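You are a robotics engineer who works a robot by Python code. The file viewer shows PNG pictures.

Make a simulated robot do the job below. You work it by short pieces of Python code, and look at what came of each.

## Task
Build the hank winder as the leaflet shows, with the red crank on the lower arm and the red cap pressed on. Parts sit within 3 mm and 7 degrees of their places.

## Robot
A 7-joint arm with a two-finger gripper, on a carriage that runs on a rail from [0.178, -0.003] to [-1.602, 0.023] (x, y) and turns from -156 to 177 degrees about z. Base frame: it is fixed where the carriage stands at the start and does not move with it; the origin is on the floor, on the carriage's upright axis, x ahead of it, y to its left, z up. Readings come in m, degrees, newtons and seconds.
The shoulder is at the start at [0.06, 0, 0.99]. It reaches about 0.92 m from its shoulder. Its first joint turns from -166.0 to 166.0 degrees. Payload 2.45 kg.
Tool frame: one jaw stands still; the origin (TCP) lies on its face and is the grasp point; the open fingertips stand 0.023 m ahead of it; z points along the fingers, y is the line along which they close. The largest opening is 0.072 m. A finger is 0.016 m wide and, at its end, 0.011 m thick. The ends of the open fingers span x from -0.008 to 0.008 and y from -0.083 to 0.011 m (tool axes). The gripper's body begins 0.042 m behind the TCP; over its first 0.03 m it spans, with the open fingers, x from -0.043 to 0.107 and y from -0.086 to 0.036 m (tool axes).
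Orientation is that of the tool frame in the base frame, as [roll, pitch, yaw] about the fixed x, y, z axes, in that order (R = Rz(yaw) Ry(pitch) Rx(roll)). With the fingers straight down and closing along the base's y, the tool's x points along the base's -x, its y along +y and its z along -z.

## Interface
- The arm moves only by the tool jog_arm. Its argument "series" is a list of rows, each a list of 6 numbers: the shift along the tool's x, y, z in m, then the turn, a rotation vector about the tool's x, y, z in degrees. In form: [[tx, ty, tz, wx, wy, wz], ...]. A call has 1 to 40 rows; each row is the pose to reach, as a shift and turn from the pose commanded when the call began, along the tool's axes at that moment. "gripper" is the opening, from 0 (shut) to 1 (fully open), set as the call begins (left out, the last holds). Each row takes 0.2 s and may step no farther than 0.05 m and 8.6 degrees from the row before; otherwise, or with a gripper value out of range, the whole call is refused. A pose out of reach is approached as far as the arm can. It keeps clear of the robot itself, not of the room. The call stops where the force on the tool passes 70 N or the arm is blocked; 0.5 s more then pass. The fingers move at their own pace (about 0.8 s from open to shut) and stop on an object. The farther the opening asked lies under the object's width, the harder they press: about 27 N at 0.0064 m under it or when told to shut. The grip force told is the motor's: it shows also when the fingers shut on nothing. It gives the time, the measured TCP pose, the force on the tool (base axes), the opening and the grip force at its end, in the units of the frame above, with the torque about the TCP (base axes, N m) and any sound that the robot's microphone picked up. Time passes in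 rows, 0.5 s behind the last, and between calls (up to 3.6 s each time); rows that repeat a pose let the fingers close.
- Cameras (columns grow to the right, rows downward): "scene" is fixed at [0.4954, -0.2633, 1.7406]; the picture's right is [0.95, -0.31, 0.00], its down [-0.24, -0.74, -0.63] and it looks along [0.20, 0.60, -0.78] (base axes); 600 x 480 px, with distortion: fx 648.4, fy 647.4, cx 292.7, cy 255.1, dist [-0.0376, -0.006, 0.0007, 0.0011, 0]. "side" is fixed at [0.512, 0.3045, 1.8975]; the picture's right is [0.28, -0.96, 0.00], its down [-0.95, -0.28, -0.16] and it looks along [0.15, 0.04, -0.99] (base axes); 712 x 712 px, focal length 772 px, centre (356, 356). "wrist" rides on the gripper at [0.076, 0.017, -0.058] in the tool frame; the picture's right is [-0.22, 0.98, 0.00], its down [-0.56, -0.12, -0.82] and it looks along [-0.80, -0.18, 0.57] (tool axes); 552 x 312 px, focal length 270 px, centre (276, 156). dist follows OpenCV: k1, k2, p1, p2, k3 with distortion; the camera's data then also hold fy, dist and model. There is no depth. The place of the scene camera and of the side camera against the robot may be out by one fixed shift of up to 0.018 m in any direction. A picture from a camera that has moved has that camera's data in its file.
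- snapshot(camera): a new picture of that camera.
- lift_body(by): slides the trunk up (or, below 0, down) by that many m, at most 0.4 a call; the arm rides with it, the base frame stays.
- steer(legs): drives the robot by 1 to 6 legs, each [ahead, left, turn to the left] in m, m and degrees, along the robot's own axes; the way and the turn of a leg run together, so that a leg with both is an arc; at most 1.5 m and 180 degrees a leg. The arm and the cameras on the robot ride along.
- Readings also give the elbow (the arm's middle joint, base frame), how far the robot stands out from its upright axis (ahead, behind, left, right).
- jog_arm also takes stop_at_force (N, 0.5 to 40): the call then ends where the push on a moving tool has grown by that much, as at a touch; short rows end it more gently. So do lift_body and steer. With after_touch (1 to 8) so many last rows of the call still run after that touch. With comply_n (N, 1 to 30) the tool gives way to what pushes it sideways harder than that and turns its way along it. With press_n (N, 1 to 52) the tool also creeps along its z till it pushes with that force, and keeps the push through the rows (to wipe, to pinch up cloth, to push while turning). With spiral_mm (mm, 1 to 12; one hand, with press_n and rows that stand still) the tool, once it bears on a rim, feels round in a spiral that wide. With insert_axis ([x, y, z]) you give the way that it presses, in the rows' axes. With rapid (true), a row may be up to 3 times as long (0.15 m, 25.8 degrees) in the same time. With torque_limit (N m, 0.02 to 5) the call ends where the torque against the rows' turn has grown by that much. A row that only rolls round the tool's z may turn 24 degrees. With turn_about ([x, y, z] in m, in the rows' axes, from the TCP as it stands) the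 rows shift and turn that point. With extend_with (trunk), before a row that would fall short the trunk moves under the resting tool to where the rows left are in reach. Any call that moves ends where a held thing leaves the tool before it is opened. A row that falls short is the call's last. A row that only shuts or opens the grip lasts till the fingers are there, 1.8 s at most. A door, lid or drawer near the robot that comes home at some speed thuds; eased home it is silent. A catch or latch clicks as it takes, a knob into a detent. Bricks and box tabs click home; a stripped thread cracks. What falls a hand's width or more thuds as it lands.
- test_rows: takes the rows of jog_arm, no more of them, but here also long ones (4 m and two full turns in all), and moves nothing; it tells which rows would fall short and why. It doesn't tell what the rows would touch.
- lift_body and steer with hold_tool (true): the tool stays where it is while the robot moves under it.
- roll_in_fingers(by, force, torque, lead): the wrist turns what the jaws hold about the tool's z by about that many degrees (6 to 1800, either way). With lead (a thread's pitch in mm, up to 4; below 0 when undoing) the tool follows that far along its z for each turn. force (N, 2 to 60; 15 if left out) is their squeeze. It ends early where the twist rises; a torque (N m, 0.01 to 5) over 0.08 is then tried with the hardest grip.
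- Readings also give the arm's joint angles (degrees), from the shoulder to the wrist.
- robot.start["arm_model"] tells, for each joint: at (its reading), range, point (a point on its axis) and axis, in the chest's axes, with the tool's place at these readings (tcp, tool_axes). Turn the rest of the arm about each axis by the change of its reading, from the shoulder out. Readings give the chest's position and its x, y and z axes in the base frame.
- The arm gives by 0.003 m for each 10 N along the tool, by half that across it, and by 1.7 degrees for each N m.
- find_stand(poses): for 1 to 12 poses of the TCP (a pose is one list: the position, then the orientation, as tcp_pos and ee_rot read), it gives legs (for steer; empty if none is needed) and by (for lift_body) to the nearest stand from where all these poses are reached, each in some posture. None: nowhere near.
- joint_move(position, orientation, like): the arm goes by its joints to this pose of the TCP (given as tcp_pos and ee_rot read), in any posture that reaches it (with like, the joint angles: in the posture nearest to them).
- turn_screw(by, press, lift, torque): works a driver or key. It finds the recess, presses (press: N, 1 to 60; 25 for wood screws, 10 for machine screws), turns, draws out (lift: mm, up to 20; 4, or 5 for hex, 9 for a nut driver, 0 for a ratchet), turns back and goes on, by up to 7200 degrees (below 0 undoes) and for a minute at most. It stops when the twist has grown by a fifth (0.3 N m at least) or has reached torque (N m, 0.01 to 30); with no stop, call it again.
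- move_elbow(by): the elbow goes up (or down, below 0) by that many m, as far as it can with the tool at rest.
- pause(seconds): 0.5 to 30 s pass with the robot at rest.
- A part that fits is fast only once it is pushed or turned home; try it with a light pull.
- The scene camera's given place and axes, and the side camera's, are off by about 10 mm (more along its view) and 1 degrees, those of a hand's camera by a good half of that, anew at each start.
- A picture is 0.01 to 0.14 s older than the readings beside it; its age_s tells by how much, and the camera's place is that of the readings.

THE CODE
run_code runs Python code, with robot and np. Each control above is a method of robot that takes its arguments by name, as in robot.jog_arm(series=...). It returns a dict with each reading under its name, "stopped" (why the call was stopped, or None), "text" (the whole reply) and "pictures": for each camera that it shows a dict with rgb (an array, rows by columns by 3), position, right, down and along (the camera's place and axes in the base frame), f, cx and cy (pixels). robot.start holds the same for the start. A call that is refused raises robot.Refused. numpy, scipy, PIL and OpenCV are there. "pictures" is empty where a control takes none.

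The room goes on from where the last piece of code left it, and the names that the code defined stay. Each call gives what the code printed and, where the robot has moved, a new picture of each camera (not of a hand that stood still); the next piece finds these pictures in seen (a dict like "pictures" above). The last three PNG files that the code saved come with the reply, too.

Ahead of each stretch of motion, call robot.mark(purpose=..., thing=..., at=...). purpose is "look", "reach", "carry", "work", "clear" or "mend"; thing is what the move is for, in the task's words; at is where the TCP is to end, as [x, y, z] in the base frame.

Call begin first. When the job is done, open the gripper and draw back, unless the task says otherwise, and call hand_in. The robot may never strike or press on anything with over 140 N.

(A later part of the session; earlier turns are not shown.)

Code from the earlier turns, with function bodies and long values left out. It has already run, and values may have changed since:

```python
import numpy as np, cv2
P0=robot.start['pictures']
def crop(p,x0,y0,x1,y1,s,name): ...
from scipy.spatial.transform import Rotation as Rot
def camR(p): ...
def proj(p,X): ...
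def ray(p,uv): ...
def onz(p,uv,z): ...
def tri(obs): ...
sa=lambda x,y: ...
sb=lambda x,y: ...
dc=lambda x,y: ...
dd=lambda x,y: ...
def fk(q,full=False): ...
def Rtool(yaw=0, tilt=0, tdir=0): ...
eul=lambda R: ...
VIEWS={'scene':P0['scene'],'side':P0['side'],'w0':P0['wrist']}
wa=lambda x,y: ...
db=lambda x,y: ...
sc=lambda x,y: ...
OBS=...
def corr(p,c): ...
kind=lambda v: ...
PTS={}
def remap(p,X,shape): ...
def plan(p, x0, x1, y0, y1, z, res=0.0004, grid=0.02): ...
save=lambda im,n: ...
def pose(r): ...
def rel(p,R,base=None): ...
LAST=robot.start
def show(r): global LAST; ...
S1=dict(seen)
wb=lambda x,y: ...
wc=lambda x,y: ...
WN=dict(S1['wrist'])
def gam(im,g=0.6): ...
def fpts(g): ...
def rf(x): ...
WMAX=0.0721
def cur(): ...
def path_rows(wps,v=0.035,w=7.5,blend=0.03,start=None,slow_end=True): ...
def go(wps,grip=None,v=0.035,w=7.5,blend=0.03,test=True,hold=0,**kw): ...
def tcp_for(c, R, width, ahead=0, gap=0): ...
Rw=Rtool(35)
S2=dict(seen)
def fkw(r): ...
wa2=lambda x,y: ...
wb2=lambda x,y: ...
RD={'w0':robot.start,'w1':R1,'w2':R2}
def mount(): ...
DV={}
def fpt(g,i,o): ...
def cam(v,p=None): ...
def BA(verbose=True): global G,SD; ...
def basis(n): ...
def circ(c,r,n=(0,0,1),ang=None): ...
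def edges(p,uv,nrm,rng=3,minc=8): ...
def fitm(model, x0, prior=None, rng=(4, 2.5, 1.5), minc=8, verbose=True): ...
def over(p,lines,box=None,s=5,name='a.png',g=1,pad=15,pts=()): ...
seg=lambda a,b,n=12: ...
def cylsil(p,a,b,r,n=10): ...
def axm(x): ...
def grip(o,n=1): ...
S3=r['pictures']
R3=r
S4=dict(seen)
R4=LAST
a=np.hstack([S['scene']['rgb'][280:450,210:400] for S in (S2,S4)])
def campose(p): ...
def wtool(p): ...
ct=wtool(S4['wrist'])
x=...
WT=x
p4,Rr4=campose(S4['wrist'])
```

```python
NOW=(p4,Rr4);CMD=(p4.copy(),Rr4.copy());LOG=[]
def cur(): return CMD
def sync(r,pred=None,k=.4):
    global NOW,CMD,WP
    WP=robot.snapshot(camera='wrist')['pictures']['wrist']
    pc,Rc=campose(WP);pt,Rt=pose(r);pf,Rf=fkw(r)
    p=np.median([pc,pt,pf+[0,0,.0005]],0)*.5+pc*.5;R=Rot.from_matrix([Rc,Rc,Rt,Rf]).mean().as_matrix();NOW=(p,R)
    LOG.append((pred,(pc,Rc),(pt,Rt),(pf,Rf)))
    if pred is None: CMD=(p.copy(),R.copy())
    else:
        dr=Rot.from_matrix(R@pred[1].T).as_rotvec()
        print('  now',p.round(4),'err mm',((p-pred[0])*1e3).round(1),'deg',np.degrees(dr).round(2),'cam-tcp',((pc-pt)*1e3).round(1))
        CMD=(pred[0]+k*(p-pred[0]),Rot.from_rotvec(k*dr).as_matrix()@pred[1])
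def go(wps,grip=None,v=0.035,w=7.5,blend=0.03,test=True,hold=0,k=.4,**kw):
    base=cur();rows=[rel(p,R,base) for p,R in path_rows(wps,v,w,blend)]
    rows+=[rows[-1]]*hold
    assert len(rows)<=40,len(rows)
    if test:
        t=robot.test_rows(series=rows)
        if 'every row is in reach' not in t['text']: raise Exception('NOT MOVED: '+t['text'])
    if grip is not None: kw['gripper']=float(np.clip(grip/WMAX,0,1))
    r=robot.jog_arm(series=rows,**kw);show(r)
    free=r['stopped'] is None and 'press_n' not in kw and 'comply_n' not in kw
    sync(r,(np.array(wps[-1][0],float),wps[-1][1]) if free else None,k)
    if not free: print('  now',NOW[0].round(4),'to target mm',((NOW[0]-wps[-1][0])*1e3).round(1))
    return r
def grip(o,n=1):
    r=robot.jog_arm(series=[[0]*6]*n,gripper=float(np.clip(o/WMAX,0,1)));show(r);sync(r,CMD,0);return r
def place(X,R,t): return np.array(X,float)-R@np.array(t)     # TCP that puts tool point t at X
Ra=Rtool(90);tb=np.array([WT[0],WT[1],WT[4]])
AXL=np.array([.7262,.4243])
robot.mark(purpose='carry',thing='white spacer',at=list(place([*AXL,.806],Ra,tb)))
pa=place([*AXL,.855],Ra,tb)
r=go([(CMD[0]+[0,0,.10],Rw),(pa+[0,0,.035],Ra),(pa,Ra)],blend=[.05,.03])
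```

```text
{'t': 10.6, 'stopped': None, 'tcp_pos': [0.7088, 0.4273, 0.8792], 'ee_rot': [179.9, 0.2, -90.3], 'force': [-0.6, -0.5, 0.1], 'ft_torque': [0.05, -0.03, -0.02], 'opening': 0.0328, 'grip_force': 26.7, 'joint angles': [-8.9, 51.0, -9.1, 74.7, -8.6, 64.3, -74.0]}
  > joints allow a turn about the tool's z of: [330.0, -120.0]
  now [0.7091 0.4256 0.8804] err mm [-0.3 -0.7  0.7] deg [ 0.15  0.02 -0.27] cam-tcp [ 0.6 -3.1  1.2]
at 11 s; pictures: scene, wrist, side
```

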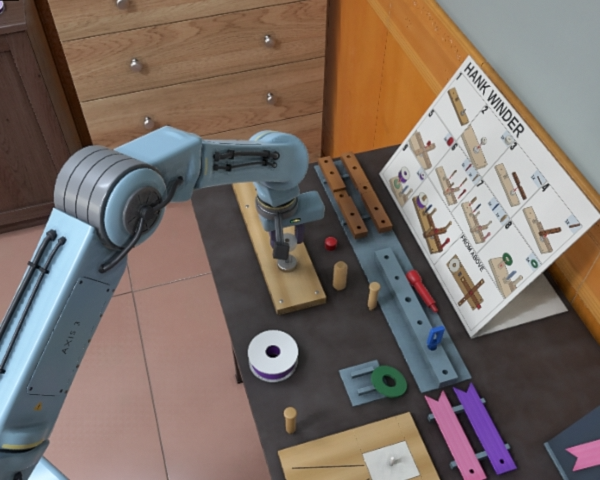

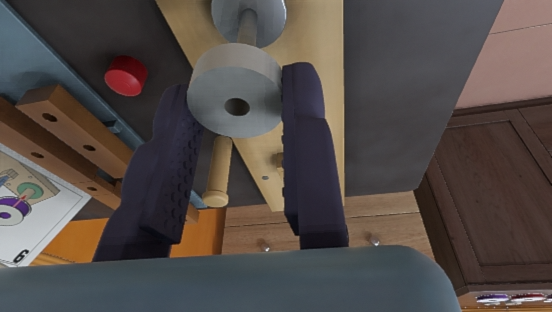

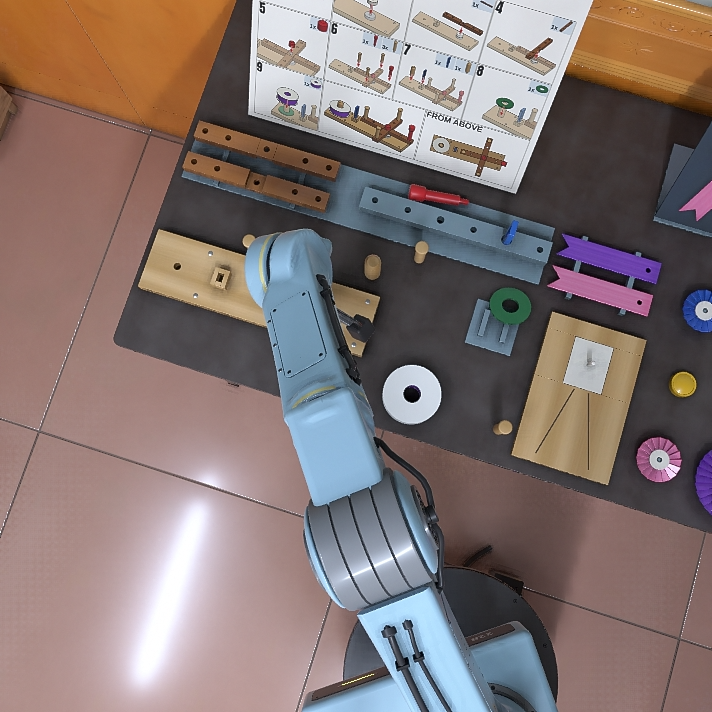

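```python
S5=dict(seen);R5=LAST
print([(a[0].round(4)) for a in LOG[-1]],campose(S5['wrist'])[0].round(4),eul(campose(S5['wrist'])[1]),WP['age_s'],S5['wrist']['age_s'])
s=robot.snapshot(camera='wrist');print(s.keys(),campose(s['pictures']['wrist'])[0].round(4))
VIEWS['w5']=S5['wrist'];w5=cam('w5')
crop(gam(S5['wrist']['rgb'],.8),0,0,360,240,4,'a.png')
over(w5,[circ([*AXL,z],r) for z,r in((.797,.018),(.805,.018),(.805,.004))]+cylsil(w5,[*AXL,.805],[*AXL,.842],.004),box=(190,0,310,70),s=10,name='b.png')
```

```text
[array([0.7094, 0.4263, 0.8797]), array([0.7094, 0.4242, 0.8804]), array([0.7088, 0.4273, 0.8792]), array([0.7083, 0.427 , 0.88  ])] [0.7094 0.4242 0.8804] [-179.9781387353437, 0.10859021008208994, -90.29065736580266] 0.029 0.029
dict_keys(['stopped', 'text', 'taken', 'pictures']) [0.7094 0.4242 0.8804]
box (190, 0, 310, 70) scale 10
at 11 s; pictures: a.png, b.png
```

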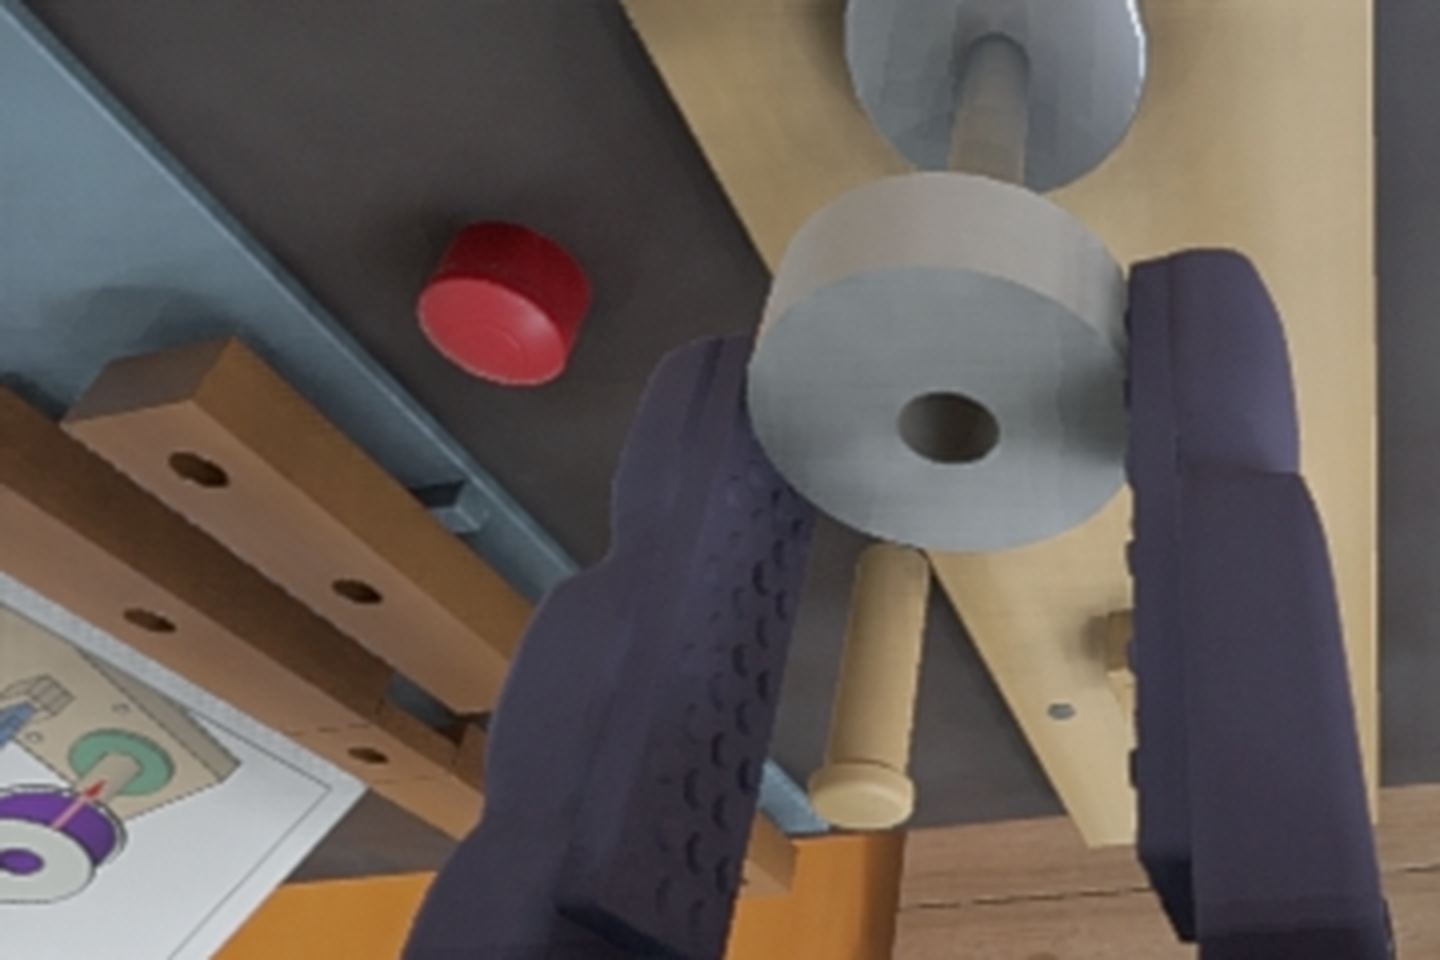

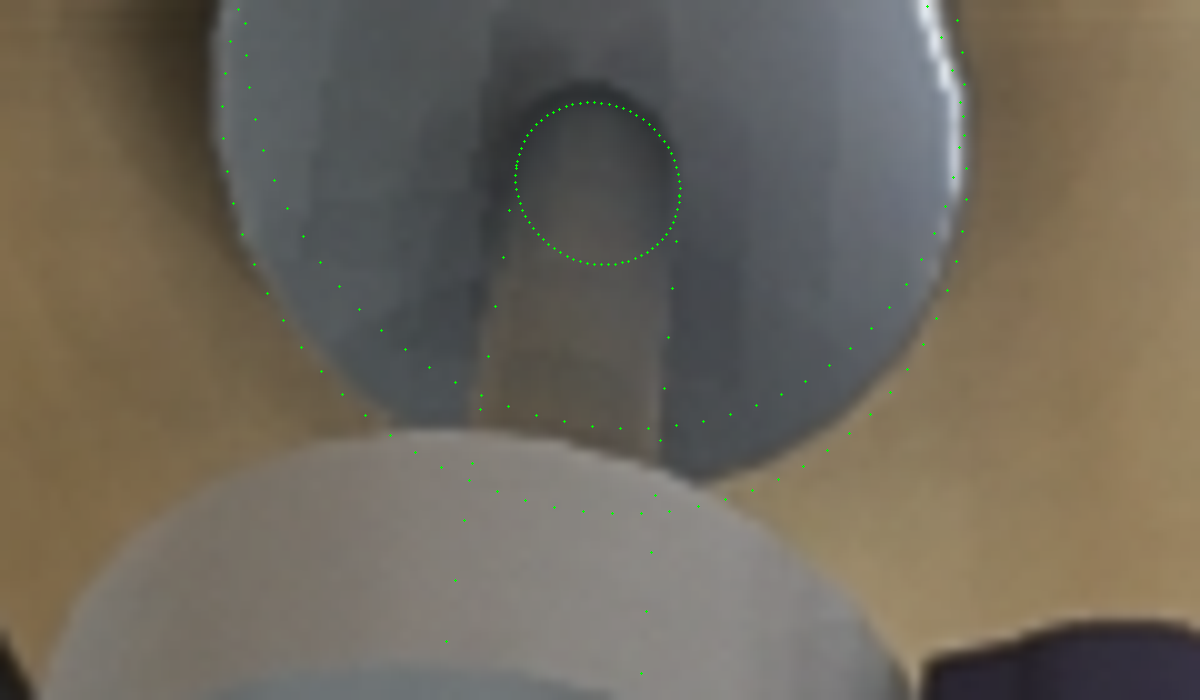

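```python
def fuse(cands):
    P=np.array([c[0] for c in cands]);m=np.median(P,0);w=1/(1+((P-m)/.0008)**2);p=(P*w).sum(0)/w.sum(0)
    return p,Rot.from_matrix([c[1] for c in cands]).mean().as_matrix()
def wview(pic,ps):
    p,R=ps;q=dict(pic);q['position']=p+R@WN['position'];q['right'],q['down'],q['along']=camR(WN)@R.T;return q
def sync(r,pred=None,k=.4):
    global NOW,CMD,WP
    WP=robot.snapshot(camera='wrist')['pictures']['wrist']
    pc=campose(WP);pt=pose(r);pf=fkw(r);pf=(pf[0]+[0,0,.0005],pf[1]);c=[pc,pt,pf]
    NOW=fuse(c+([pred] if pred else []));LOG.append((pred,pc,pt,pf));p,R=fuse(c)
    if pred is None: CMD=(p.copy(),R.copy())
    else:
        dr=Rot.from_matrix(R@pred[1].T).as_rotvec()
        print('  now',NOW[0].round(4),'err mm',((p-pred[0])*1e3).round(1),'deg',np.degrees(dr).round(2),'spread',(np.ptp([a[0] for a in c],axis=0)*1e3).round(1))
        CMD=(pred[0]+k*(p-pred[0]),Rot.from_rotvec(k*dr).as_matrix()@pred[1])
NOW=fuse(LOG[-1]);print(NOW[0]);CMD=(NOW[0].copy(),CMD[1])
for v in('w0','w1','w2','w4'):
    r=RD[v];pf=fkw(r);VIEWS[v]=wview(VIEWS[v],fuse([campose(VIEWS[v]),pose(r),(pf[0]+[0,0,.0005],pf[1])]))
VIEWS['w5']=wview(S5['wrist'],NOW);PS5=NOW
def hole(p,X,r,n=(0,0,1),v=False):
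    u,w_,_=basis(n);X=np.array(X)
    x=fitm(lambda x:[(p,circ(X+x[0]*u+x[1]*w_,x[2],n,np.arange(0,360,12)))],[0,0,r],prior=[.01,.01,.0005],rng=(3.5,2,1.2),verbose=v,minc=5)
    return proj(p,X+x[0]*u+x[1]*w_)[0],x
def addhole(v,n,r,uv=None,s=.3):
    p=cam(v);X=PTS[n] if uv is None else onz(p,uv,PTS[n][2]);q,x=hole(p,X,r);OBS.append((n,v,tuple(q),s));print(v,n,q.round(1),(q-proj(p,PTS[n])[0]).round(1),'r',round(x[2]*1e3,1))
for n,uv,r in[('lo5',(199/4,470/4),.0043),('lo4',(357/4,591/4),.0043),('up5',(150/4,621/4),.0043),('up3',(368/4,756/4),.0043),('s2',(1061/4,711/4),.003)]: addhole('w5',n,r,uv)
OBS+=[('lf2','w5',(367/4,791/4),.6),('pegA','w5',(861/4,803/4),.7)]
PTS['col']=np.array([*AXL,.805])
def addcirc(v,n,r,ang,s=.4):
    p=cam(v);X=PTS[n];x=fitm(lambda x:[(p,circ(X+[x[0],x[1],0],r,ang=ang))],[0,0],rng=(3.5,2,1.2),minc=5);q=proj(p,X+[x[0],x[1],0])[0];OBS.append((n,v,tuple(q),s))
addcirc('w5','col',.018,np.arange(-30,210,5));addcirc('w2','col',.018,np.arange(-60,130,5));addcirc('w1','col',.018,np.arange(-40,130,5));addcirc('side','col',.018,np.arange(-100,100,5))
OBS+=[('s3','w4',(1375/2.8,633/2.8),.4),('bc4','w4',(1379/2.8,602/2.8),.6),('fs1','w4',(673/2.8,541/2.8),.6)]
BA();print(PTS['col'],SD['col'],PTS['axtop'])
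w5=cam('w5');ax=fitm(lambda x:[(c,l) for c in(cam('w1'),cam('w2')) for l in cylsil(c,[x[0],x[1],.812],[x[0],x[1],.835],x[2])]+[(w5,l) for l in cylsil(w5,[x[0],x[1],.812],[x[0],x[1],.823],x[2])],[*AXL,.004])
ct=wtool(S5['wrist']);WT=fitm(lambda x:[(ct,circ(x[:3],.017)),(ct,circ(x[:3],x[3])),(ct,circ([x[0],x[1],x[4]],.017,ang=np.arange(-50,51,5)))],WT)
def viewpose(v): return campose(corr(VIEWS[v],DV.get(v,np.zeros(6))))
p,R=viewpose('w5');print(p,'hole',p+R@[WT[0],WT[1],WT[4]])
```

```text
[0.70906666 0.42671066 0.87983848]
w5 lo5 [ 49.7 117.6] [0.8 0.1] r 4.3
w5 lo4 [ 89.3 148. ] [1.3 0.2] r 4.1
w5 up5 [ 37.4 155.3] [46.7 28.2] r 4.2
w5 up3 [ 92.  188.9] [0.9 0.3] r 4.3
w5 s2 [265.3 177.9] [1.1 0.2] r 3.6
fit [-0.0006  0.001 ] n [35] med 0.47
fit [0.0011 0.003 ] n [35] med 0.23
fit [0.0007 0.0015] n [34] med 0.22
fit [0.0004 0.    ] n [34] med 0.55
scene rms 1.26 [('up5', [-9.0, -8.8])] 
side rms 1.81 [('up5', [-19.4, -0.2])] 
w0 rms 0.24 [] [-0.03 -0.04 -0.02 -0.    0.01  0.  ]
w1 rms 1.38 [('up5', [12.4, 0.8])] [-0.11  0.04  0.06  0.04  0.04  0.04]
w2 rms 2.08 [('up5', [16.3, 0.4])] [ 0.06 -0.2  -0.03 -0.04 -0.05  0.03]
w5 rms 1.83 [('up5', [-0.7, -7.0]), ('lf2', [0.9, -1.5])] [-0.08 -0.02 -0.02 -0.03  0.02 -0.07]
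w4 rms 0.49 [] [ 0.14  0.17 -0.06  0.02 -0.02  0.01]
fingers [[0.3, -0.1], [0.3, 0.2], [-0.3, -0.6], [-0.1, 0.0], [-0.1, 0.3], [0.0, 0.9], [-0.0, -0.3], [-0.2, 0.2], [0.4, -1.0], [-0.2, 0.5]] [  7.8   7.6   0.8 -30.9  23.1]
scene [19.1  6.2 -5. ] [0.12 0.26 0.06] sd [3.  2.7 1.7] [0.13 0.14 0.13]
side [16.1 -4.3 11.5] [0.67 0.36 0.24] sd [3.6 4.6 1.7] [0.24 0.19 0.09]
w [-1.2  4.5 10. ] [-0.04  0.06  0.16] sd [0.3 0.6 0.8] [0.09 0.07 0.07]
[0.72485906 0.42427684 0.80716432] [0.0005484  0.00064459 0.00111987] [0.72450478 0.42410539 0.84544284]
fit [0.7241 0.4232 0.0038] n [6, 7, 10, 10, 10, 6] med 0.34
fit [ 0.0019 -0.0166  0.0125  0.0044  0.0245] n [53, 72, 21] med 0.17
[0.70916117 0.42663693 0.87979588] hole [0.72570097 0.42470239 0.85525691]
at 11 s; pictures: none, as the robot has not moved
```

```python
OBS=[(('up4',)+o[1:] if o[:2]==('up5','w5') else o) for o in OBS]
BA();print(PTS['col'],SD['col'],PTS['axtop'])
w5=cam('w5');ax=fitm(lambda x:[(c,l) for c in(cam('w1'),cam('w2')) for l in cylsil(c,[x[0],x[1],.812],[x[0],x[1],.835],x[2])]+[(w5,l) for l in cylsil(w5,[x[0],x[1],.812],[x[0],x[1],.823],x[2])],[*AXL,.004])
ct=wtool(S5['wrist']);WT=fitm(lambda x:[(ct,circ(x[:3],.017)),(ct,circ(x[:3],x[3])),(ct,circ([x[0],x[1],x[4]],.017,ang=np.arange(-50,51,5)))],WT)
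p,R=viewpose('w5');print(p,'hole',p+R@[WT[0],WT[1],WT[4]])
w4=cam('w4');c=PTS['col']
over(w4,[circ([c[0],c[1],z],r) for z,r in((.797,.018),(c[2],.018))]+cylsil(w4,c,[c[0],c[1],.842],.004),box=(470,230,552,312),s=10,name='a.png')
over(w5,[circ(c,.018),circ(c,.004)]+cylsil(w5,c,[c[0],c[1],.842],.004),box=(190,0,310,70),s=10,name='b.png')
print({n:PTS[n].round(4) for n in('s1','s2','s3','s4','bhole','sock','lo5','up5','bc4')})
```

```text
scene rms 0.2 [] 
side rms 0.19 [] 
w0 rms 0.24 [] [-0.02 -0.02 -0.02 -0.    0.01 -0.  ]
w1 rms 0.21 [] [-0.09  0.04  0.11  0.02  0.06  0.03]
w2 rms 0.2 [] [ 0.02 -0.23 -0.12 -0.03 -0.04  0.01]
w5 rms 0.51 [('lf2', [0.7, -1.9])] [-0.1  -0.04  0.06 -0.03  0.   -0.02]
w4 rms 0.49 [] [ 0.13  0.21 -0.1   0.03 -0.02  0.01]
fingers [[0.3, -0.1], [0.3, 0.2], [-0.3, -0.6], [-0.2, 0.1], [-0.1, 0.3], [0.1, 0.8], [0.0, -0.3], [-0.2, 0.2], [0.5, -1.0], [-0.2, 0.5]] [  7.8   7.5   0.8 -30.9  23.1]
scene [20.2  5.3 -4.3] [ 0.19  0.31 -0.01] sd [2.9 2.7 1.7] [0.13 0.14 0.12]
side [14.6 -6.8 12.8] [0.81 0.28 0.21] sd [3.5 4.6 1.7] [0.24 0.18 0.09]
w [-1.3  4.5 10.1] [-0.07  0.05  0.16] sd [0.3 0.6 0.8] [0.09 0.07 0.07]
[0.72490344 0.42426626 0.80710454] [0.00054697 0.00064373 0.00112002] [0.72443662 0.42377374 0.84544711]
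fit [0.724  0.4228 0.0038] n [6, 7, 9, 10, 9, 6] med 0.34
fit [ 0.0018 -0.0166  0.0125  0.0044  0.0246] n [53, 72, 21] med 0.18
[0.70916718 0.42668885 0.87973346] hole [0.72577254 0.42483288 0.85510831]
box (470, 230, 552, 312) scale 10
box (190, 0, 310, 70) scale 10
{'s1': array([0.6944, 0.59  , 0.7977]), 's2': array([0.7601, 0.5885, 0.7978]), 's3': array([0.6904, 0.35  , 0.7978]), 's4': array([0.7566, 0.349 , 0.7977]), 'bhole': array([0.7278, 0.6292, 0.7974]), 'sock': array([0.7265, 0.5606, 0.8133]), 'lo5': array([0.8806, 0.4615, 0.807 ]), 'up5': array([0.9306, 0.4607, 0.807 ]), 'bc4': array([0.6787, 0.3354, 0.7973])}
at 11 s; pictures: a.png, b.png
```

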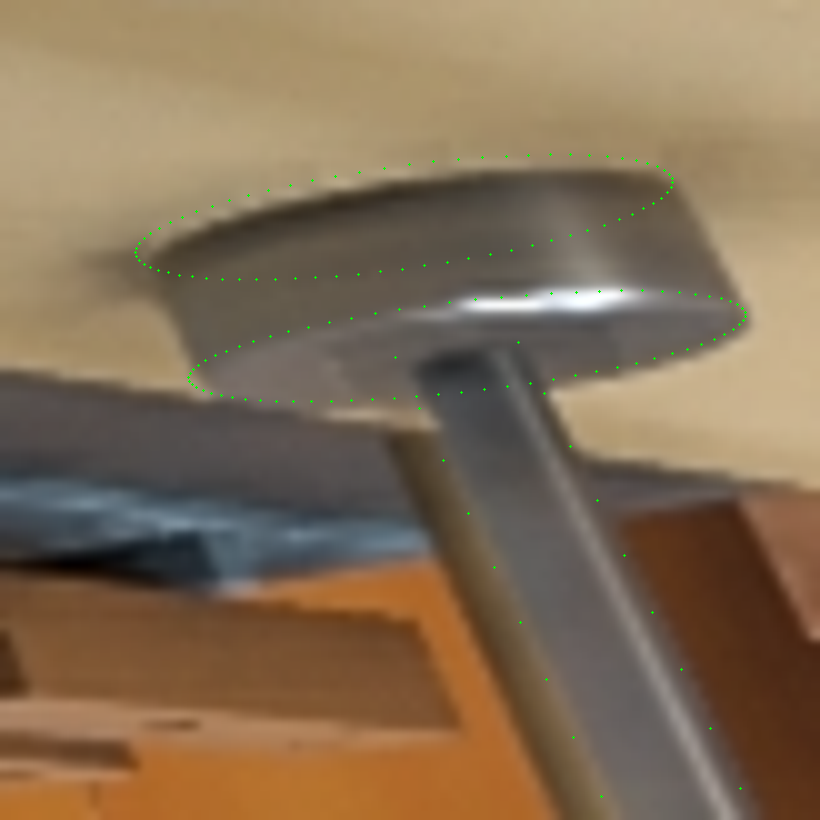

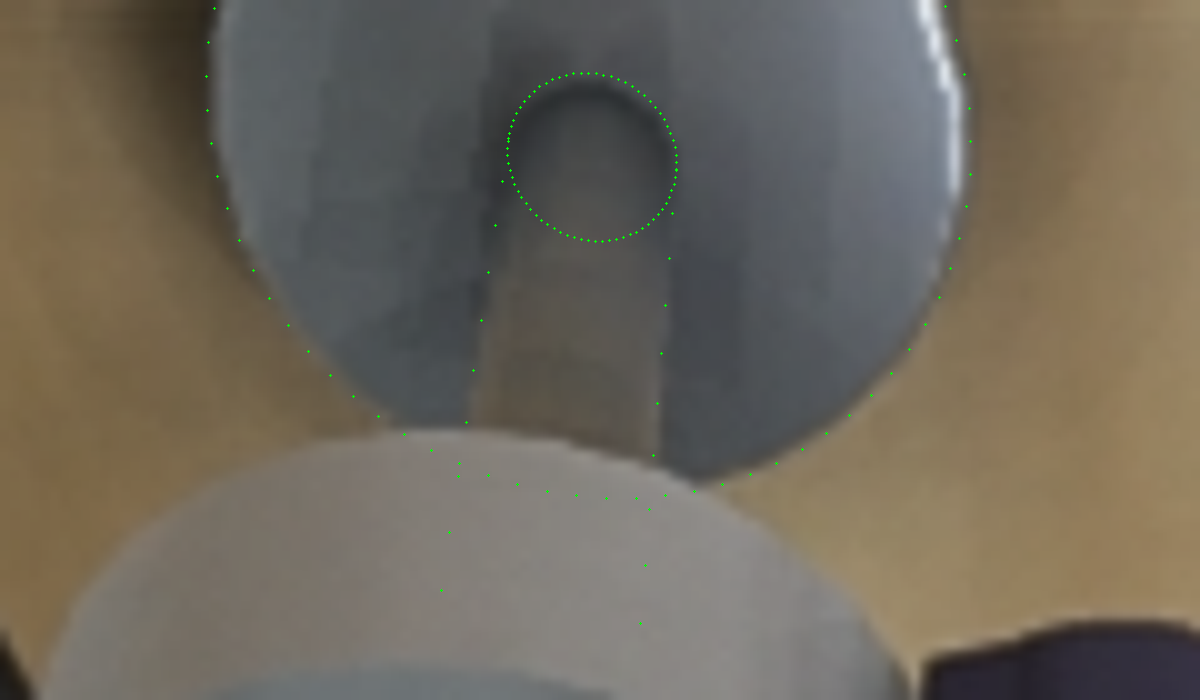

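```python
AXL=np.array([.7249,.4243]);tb=np.array([WT[0],WT[1],WT[4]])
CMD=viewpose('w5')
r=go([(place([*AXL,.851],Ra,tb),Ra),(place([*AXL,.8055],Ra,tb),Ra)],v=.008,blend=.002,stop_at_force=6)
print(NOW[0]+NOW[1]@tb)
```

```text
{'t': 12.9, 'stopped': None, 'tcp_pos': [0.7089, 0.4262, 0.8316], 'ee_rot': [-180.0, 0.3, -89.8], 'force': [-1.0, 2.7, 1.5], 'ft_torque': [0.03, -0.01, 0.05], 'opening': 0.0328, 'grip_force': 26.1, 'joint angles': [-9.2, 55.0, -9.8, 76.1, -4.7, 58.1, -74.1]}
  > joints allow a turn about the tool's z of: [330.0, -130.0]
  now [0.7086 0.4259 0.8317] err mm [ 0.5 -0.5  1.8] deg [0.24 0.05 0.25] spread [0.6 1.4 1. ]
[0.72519417 0.42416699 0.80710513]
at 13 s; pictures: scene, wrist, side
```

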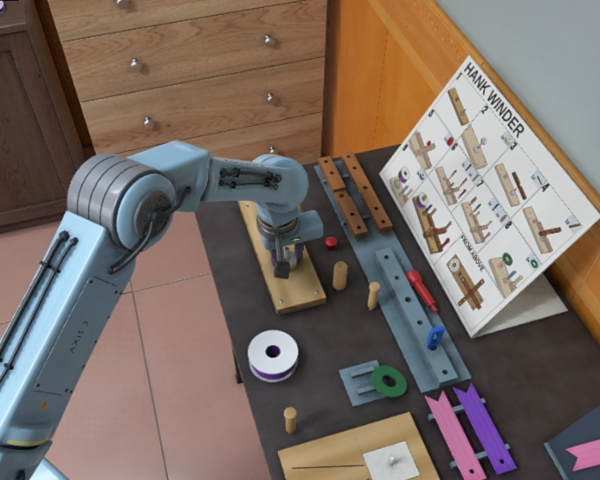

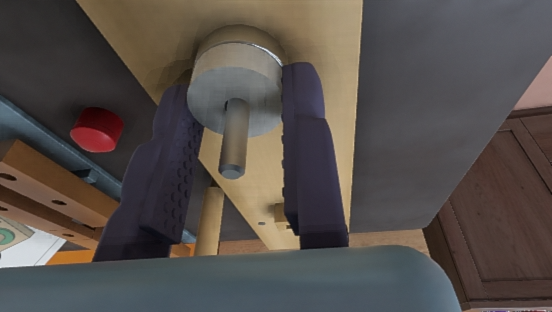

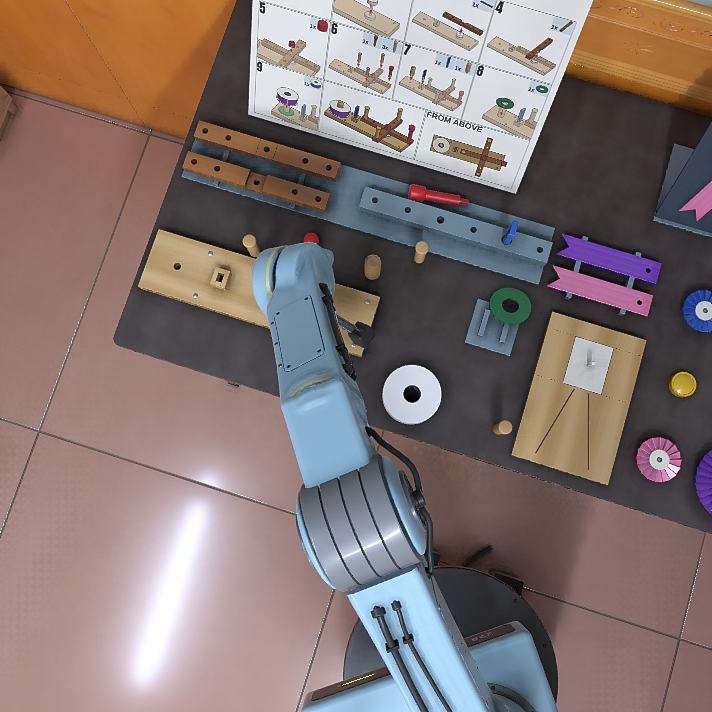

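```python
S6=dict(seen);PS6=NOW;VIEWS['w6']=wview(S6['wrist'],NOW)
def intool(p,ps):
    q=dict(p);t,R=ps;q['position']=R.T@(p['position']-t);q['right'],q['down'],q['along']=camR(p)@R;return q
scn=lambda S:cam('scene',S['scene']); sid=lambda S:cam('side',S['side'])
print(tri([(intool(scn(S1),viewpose('w1')),(220.7,345.7)),(intool(scn(S6),PS6),(282,268)),(intool(sid(S6),PS6),(359,332)),(intool(scn(S4),viewpose('w4')),(239,398.5))]))
def boxpts(lo,hi,d=.004):
    g=[np.linspace(a,b,max(2,int((b-a)/d)+1)) for a,b in zip(lo,hi)];X=np.stack(np.meshgrid(*g,indexing='ij'),-1).reshape(-1,3)
    return X[(np.isclose(X,lo)|np.isclose(X,hi)).any(1)]
def cylpts(r,z0,z1,c=(0,0)):
    return np.vstack([circ([c[0],c[1],z],r,ang=np.arange(0,360,8)) for z in np.linspace(z0,z1,int(abs(z1-z0)/.006)+2)])
def hand(o):
    f=np.vstack([boxpts([-.008,0,.008],[.008,.011,.023],.003),boxpts([-.0085,0,-.012],[.0085,.014,.008]),boxpts([-.009,0,-.042],[.009,.016,-.012])])
    m=f*[1,-1,1]+[0,-o,0]
    Rc=camR(WN);cb=np.array(CAMC)+boxpts([-.013]*3,[.013]*3)@Rc
    br=np.vstack([seg(np.array(CAMC)+d,np.array([.035,.008,-.09])+d,10) for d in([0,.006,.005],[0,-.006,.005],[0,.006,-.008],[0,-.006,-.008])])
    return {'fix':f,'mov':m,'block':boxpts([-.022,-.086,-.078],[.022,.036,-.042],.006),'flange':cylpts(.043,-.115,-.068),'cam':np.vstack([cb,br]),'wrist':cylpts(.062,-.24,-.115)}
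CAMC=[.087,.018,-.067]
ims=[]
for S,ps,f in((S1,viewpose('w1'),scn),(S6,PS6,scn),(S6,PS6,sid)):
    H=hand(.0721 if S is S1 else .033);X=np.vstack([H[k] for k in('fix','mov','block','flange','cam')])[::2]@ps[1].T+ps[0]
    over(f(S),[X],s=None,name='abc'[len(ims)]+'.png');ims.append(1)
```

```text
(array([ 0.08629301,  0.01839291, -0.07441584]), [array([ 1.73, -1.53]), array([0.04, 0.65]), array([2.57, 1.94]), array([ 1.69, -0.95])])
box (186, 226, 382, 400) scale 5.61
box (235, 178, 343, 297) scale 9.24
box (249, 220, 392, 365) scale 7.59
at 13 s; pictures: a.png, b.png, c.png
```

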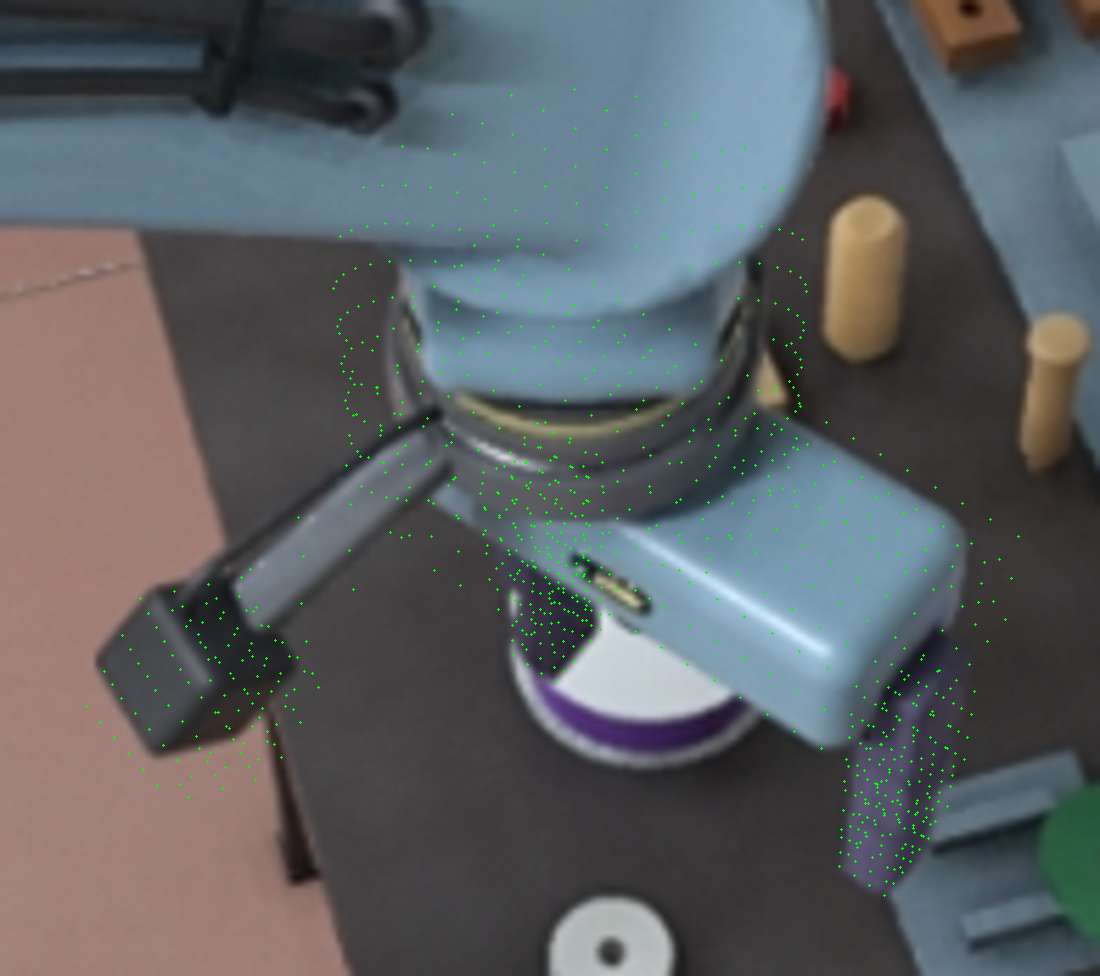

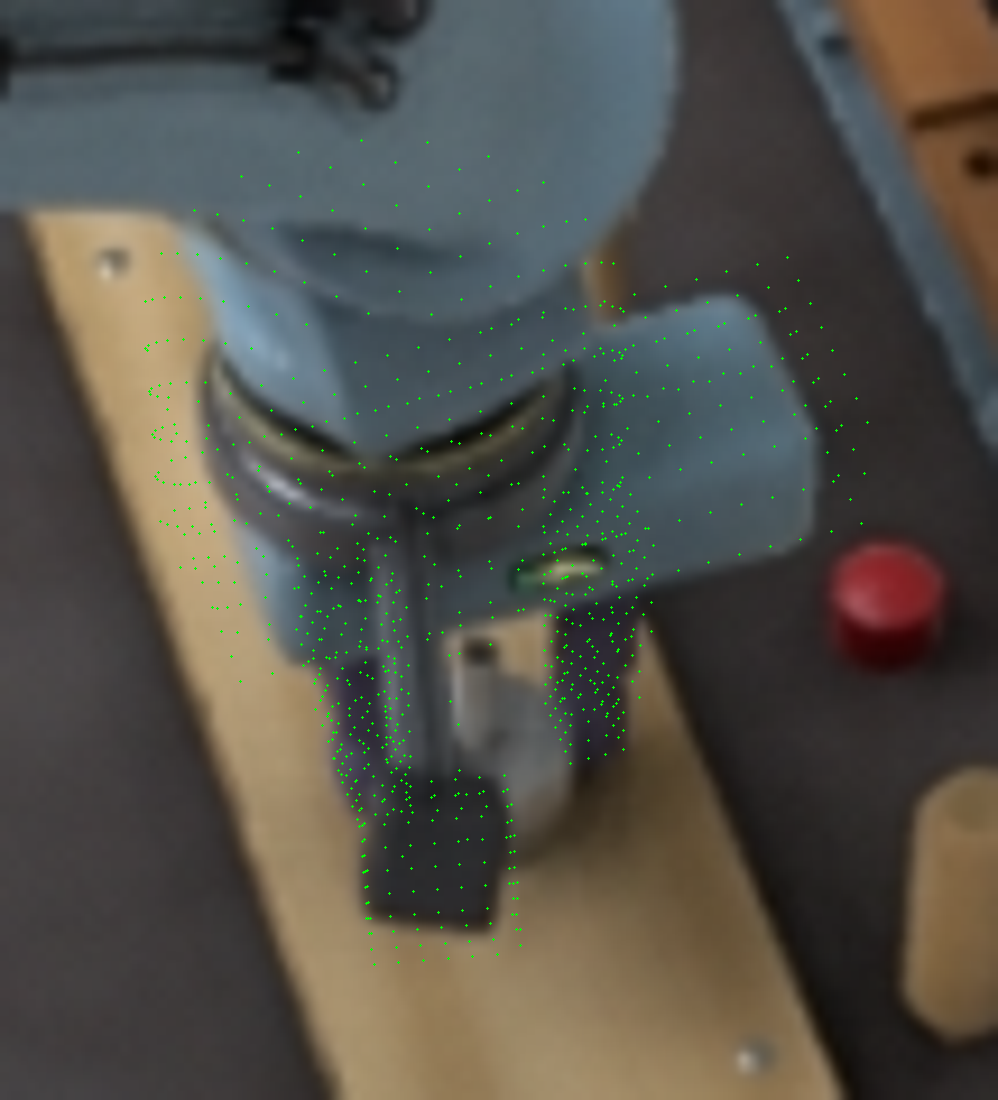

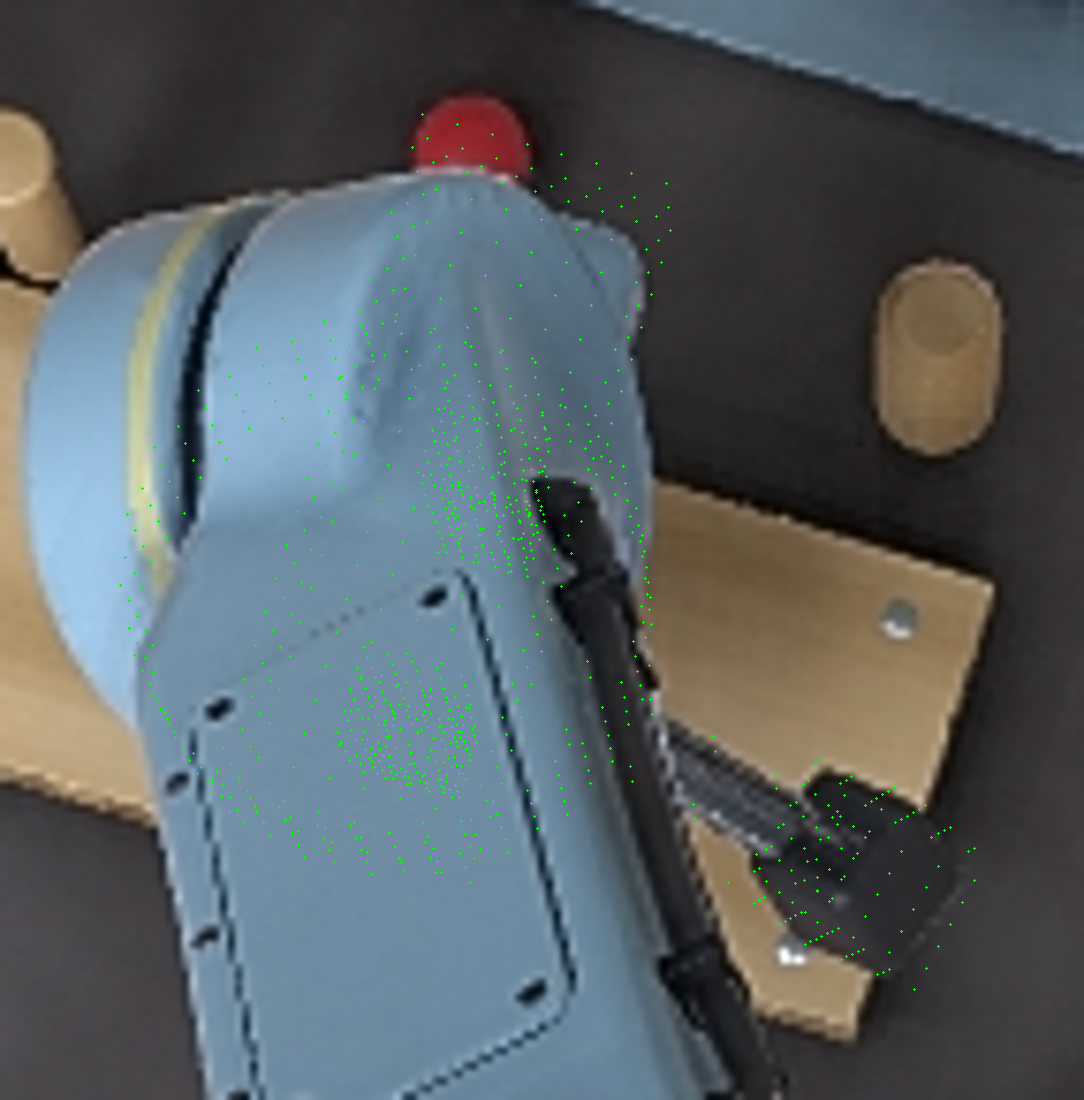

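```python
w5=cam('w5');w6=cam('w6')
def armframe(c,az):  # x along arm (towards far end), y to the left, z up; origin at top centre
    return np.array(c,float),Rot.from_euler('z',az,degrees=True).as_matrix()
def armlines(c,R,Lh=.11,W=.013,T=.016,n=20):
    P=lambda *a:c+R@np.array(a,float);Ls=[]
    for z in(0,-T):
        Ls+=[seg(P(-Lh,-W,z),P(Lh,-W,z),n*3),seg(P(-Lh,W,z),P(Lh,W,z),n*3),seg(P(-Lh,-W,z),P(-Lh,W,z),n//2),seg(P(Lh,-W,z),P(Lh,W,z),n//2)]
    return Ls+[circ(P(h,0,0),.0043,R[:,2],np.arange(0,360,20)) for h in(-.096,-.06,.06,.096)]
def from_holes(pre):
    H=np.array([PTS[pre+str(i)] for i in(1,2,4,5)]);d=H[0]-H[3];print(np.linalg.norm(d),np.linalg.norm(H[1]-H[2]));return armframe(H.mean(0),np.degrees(np.arctan2(d[1],d[0])))
LO=from_holes('lo');UP=from_holes('up');print(LO[0],UP[0],LO[1][:,0],UP[1][:,0])
over(w5,armlines(*LO)+armlines(*UP),box=(0,60,140,220),s=7,name='a.png',g=.7)
over(w6,armlines(*LO)+armlines(*UP),box=(0,100,140,260),s=7,name='b.png',g=.7)
TAB=.7803;BZ=.798;AZ=-0.95
def sd_cyl(c,r,z0,z1):
    def f(X):
        d=np.c_[np.linalg.norm(X[:,:2]-np.array(c)[:2],axis=1)-r,np.abs(X[:,2]-(z0+z1)/2)-(z1-z0)/2];return np.minimum(d.max(1),0)+np.linalg.norm(np.maximum(d,0),axis=1)
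    return f
def sd_box(c,R,h):
    def f(X):
        d=np.abs((X-c)@R)-h;return np.minimum(d.max(1),0)+np.linalg.norm(np.maximum(d,0),axis=1)
    return f
RZ=lambda a:Rot.from_euler('z',a,degrees=True).as_matrix()
sd_arm=lambda A:sd_box(A[0]-A[1][:,2]*.008,A[1],[.11,.013,.008])
lfn=np.array([-.866,.012,.5])
SC={'table':sd_box(np.array([.9,0,TAB-.02]),RZ(AZ),[.31,.69,.02]),'board':sd_box(np.array([.726,.504,(TAB+BZ)/2]),RZ(AZ),[.045,.17,.009]),
'axle':sd_cyl(AXL,.004,BZ,.848),'hub':sd_cyl(AXL,.018,BZ,.819),'sock':sd_box(np.r_[PTS['sock'][:2],.806],RZ(AZ),[.014,.012,.008]),
'pegA':sd_cyl(PTS['pegA'],.0098,TAB,.849),'pegB':sd_cyl(PTS['pegB'],.0098,TAB,.849),'pegC':sd_cyl(PTS['pegC'],.0098,TAB,.849),'spin':sd_cyl(PTS['spin'],.0112,TAB,.851),'cap':sd_cyl(PTS['cap'],.0112,TAB,.797),
'spool':sd_cyl([.645,.2515],.042,TAB,.808),'lo':sd_arm(LO),'up':sd_arm(UP),'rack':sd_box(np.r_[(PTS['r1']+PTS['r6'])[:2]/2+[0,.002],.791],RZ(AZ),[.016,.143,.010]),
'tray':sd_box(np.array([.905,.391,.7808]),RZ(AZ),[.045,.275,.001]),'rail1':sd_box(np.array([.906,.497,.786]),RZ(AZ),[.042,.003,.005]),'rail2':sd_box(np.array([.908,.616,.786]),RZ(AZ),[.042,.003,.005]),
'crank':sd_box(np.array([.938,.294,.793]),RZ(6),[.012,.045,.012]),'guide':sd_box(np.array([.903,.181,.83]),RZ(0),[.014,.006,.03]),'felt':sd_cyl(PTS['felt'],.03,TAB,.80),
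'leaflet':sd_box(np.array([.984,.395,.78])+np.array([.5,-.007,.866])*.15,np.array([[.866,.012,.5],[-.012,1,-.007],[-.5,0,.866]]),[.002,.212,.152])}
def clear(p,R,o,skip=(),n=6,extra=None,pr=True):
    H=hand(o);out=[]
    if extra is not None: H['held']=extra
    for k,X in H.items():
        W=X@R.T+p
        out+=[(round(float(f(W).min())*1e3,1),k,s) for s,f in SC.items() if s not in skip and (k,s) not in skip]
    out.sort()
    if pr: print('  reach %.4f'%reach(p,R),out[:n])
    return out
def shoulder(): return np.array(LAST['chest position'])+np.array(LAST['chest axes'])[0]*.06
def reach(p,R): return np.linalg.norm(p-R[:,2]*.1816-shoulder())
def pclear(wps,o,skip=(),extra=None,blend=.03,n=6,start=None):
    best={};mr=0
    for p,R in path_rows(wps,.008,2.5,blend,start):
        mr=max(mr,reach(p,R))
        for d,k,s in clear(p,R,o,skip,extra=extra,pr=False): best[(k,s)]=min(best.get((k,s),1e9),d)
    print('  path: reach %.4f'%mr,sorted([(d,)+k for k,d in best.items()])[:n])
azl=np.degrees(np.arctan2(LO[1][1,0],LO[1][0,0]))
for th in(25,28,31,34):
    R=Rtool(azl,th,azl);g=LO[0]+LO[1]@[-.099,0,-.008];p=tcp_for(g,R,.026,.014,.001);print(th,p.round(4));clear(p,R,.033,skip=[('fix','lo')],n=9)
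```

```text
0.19161495792518082 0.12014990793241524
0.19187781001280418 0.1198429108403445
[0.88193559 0.55738438 0.80698957] [0.9319874  0.55661998 0.80698969] [0.01359371 0.9999076  0.        ] [0.01374251 0.99990557 0.        ]
box (0, 60, 140, 220) scale 7
box (0, 100, 140, 260) scale 7
25 [0.8665 0.4527 0.8117]
  reach 0.7274 [(4.0, 'mov', 'up'), (5.7, 'fix', 'tray'), (5.7, 'mov', 'tray'), (6.0, 'mov', 'lo'), (7.2, 'fix', 'table'), (7.2, 'mov', 'table'), (20.2, 'fix', 'cap'), (20.6, 'cam', 'spin'), (24.5, 'cam', 'pegB')]
28 [0.8665 0.452  0.8114]
  reach 0.7231 [(4.0, 'mov', 'up'), (5.5, 'fix', 'tray'), (5.5, 'mov', 'tray'), (6.0, 'mov', 'lo'), (7.0, 'fix', 'table'), (7.0, 'mov', 'table'), (20.1, 'fix', 'cap'), (20.8, 'cam', 'spin'), (23.4, 'cam', 'pegB')]
31 [0.8665 0.4514 0.811 ]
  reach 0.7191 [(4.0, 'mov', 'up'), (5.4, 'fix', 'tray'), (5.4, 'mov', 'tray'), (6.0, 'mov', 'lo'), (6.9, 'fix', 'table'), (6.9, 'mov', 'table'), (20.0, 'fix', 'cap'), (21.0, 'cam', 'spin'), (22.6, 'cam', 'pegB')]
34 [0.8665 0.4508 0.8106]
  reach 0.7153 [(4.0, 'mov', 'up'), (5.3, 'fix', 'tray'), (5.3, 'mov', 'tray'), (6.0, 'mov', 'lo'), (6.8, 'fix', 'table'), (6.8, 'mov', 'table'), (20.0, 'fix', 'cap'), (20.8, 'cam', 'tray'), (21.1, 'cam', 'spin')]
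at 13 s; pictures: a.png, b.png
```

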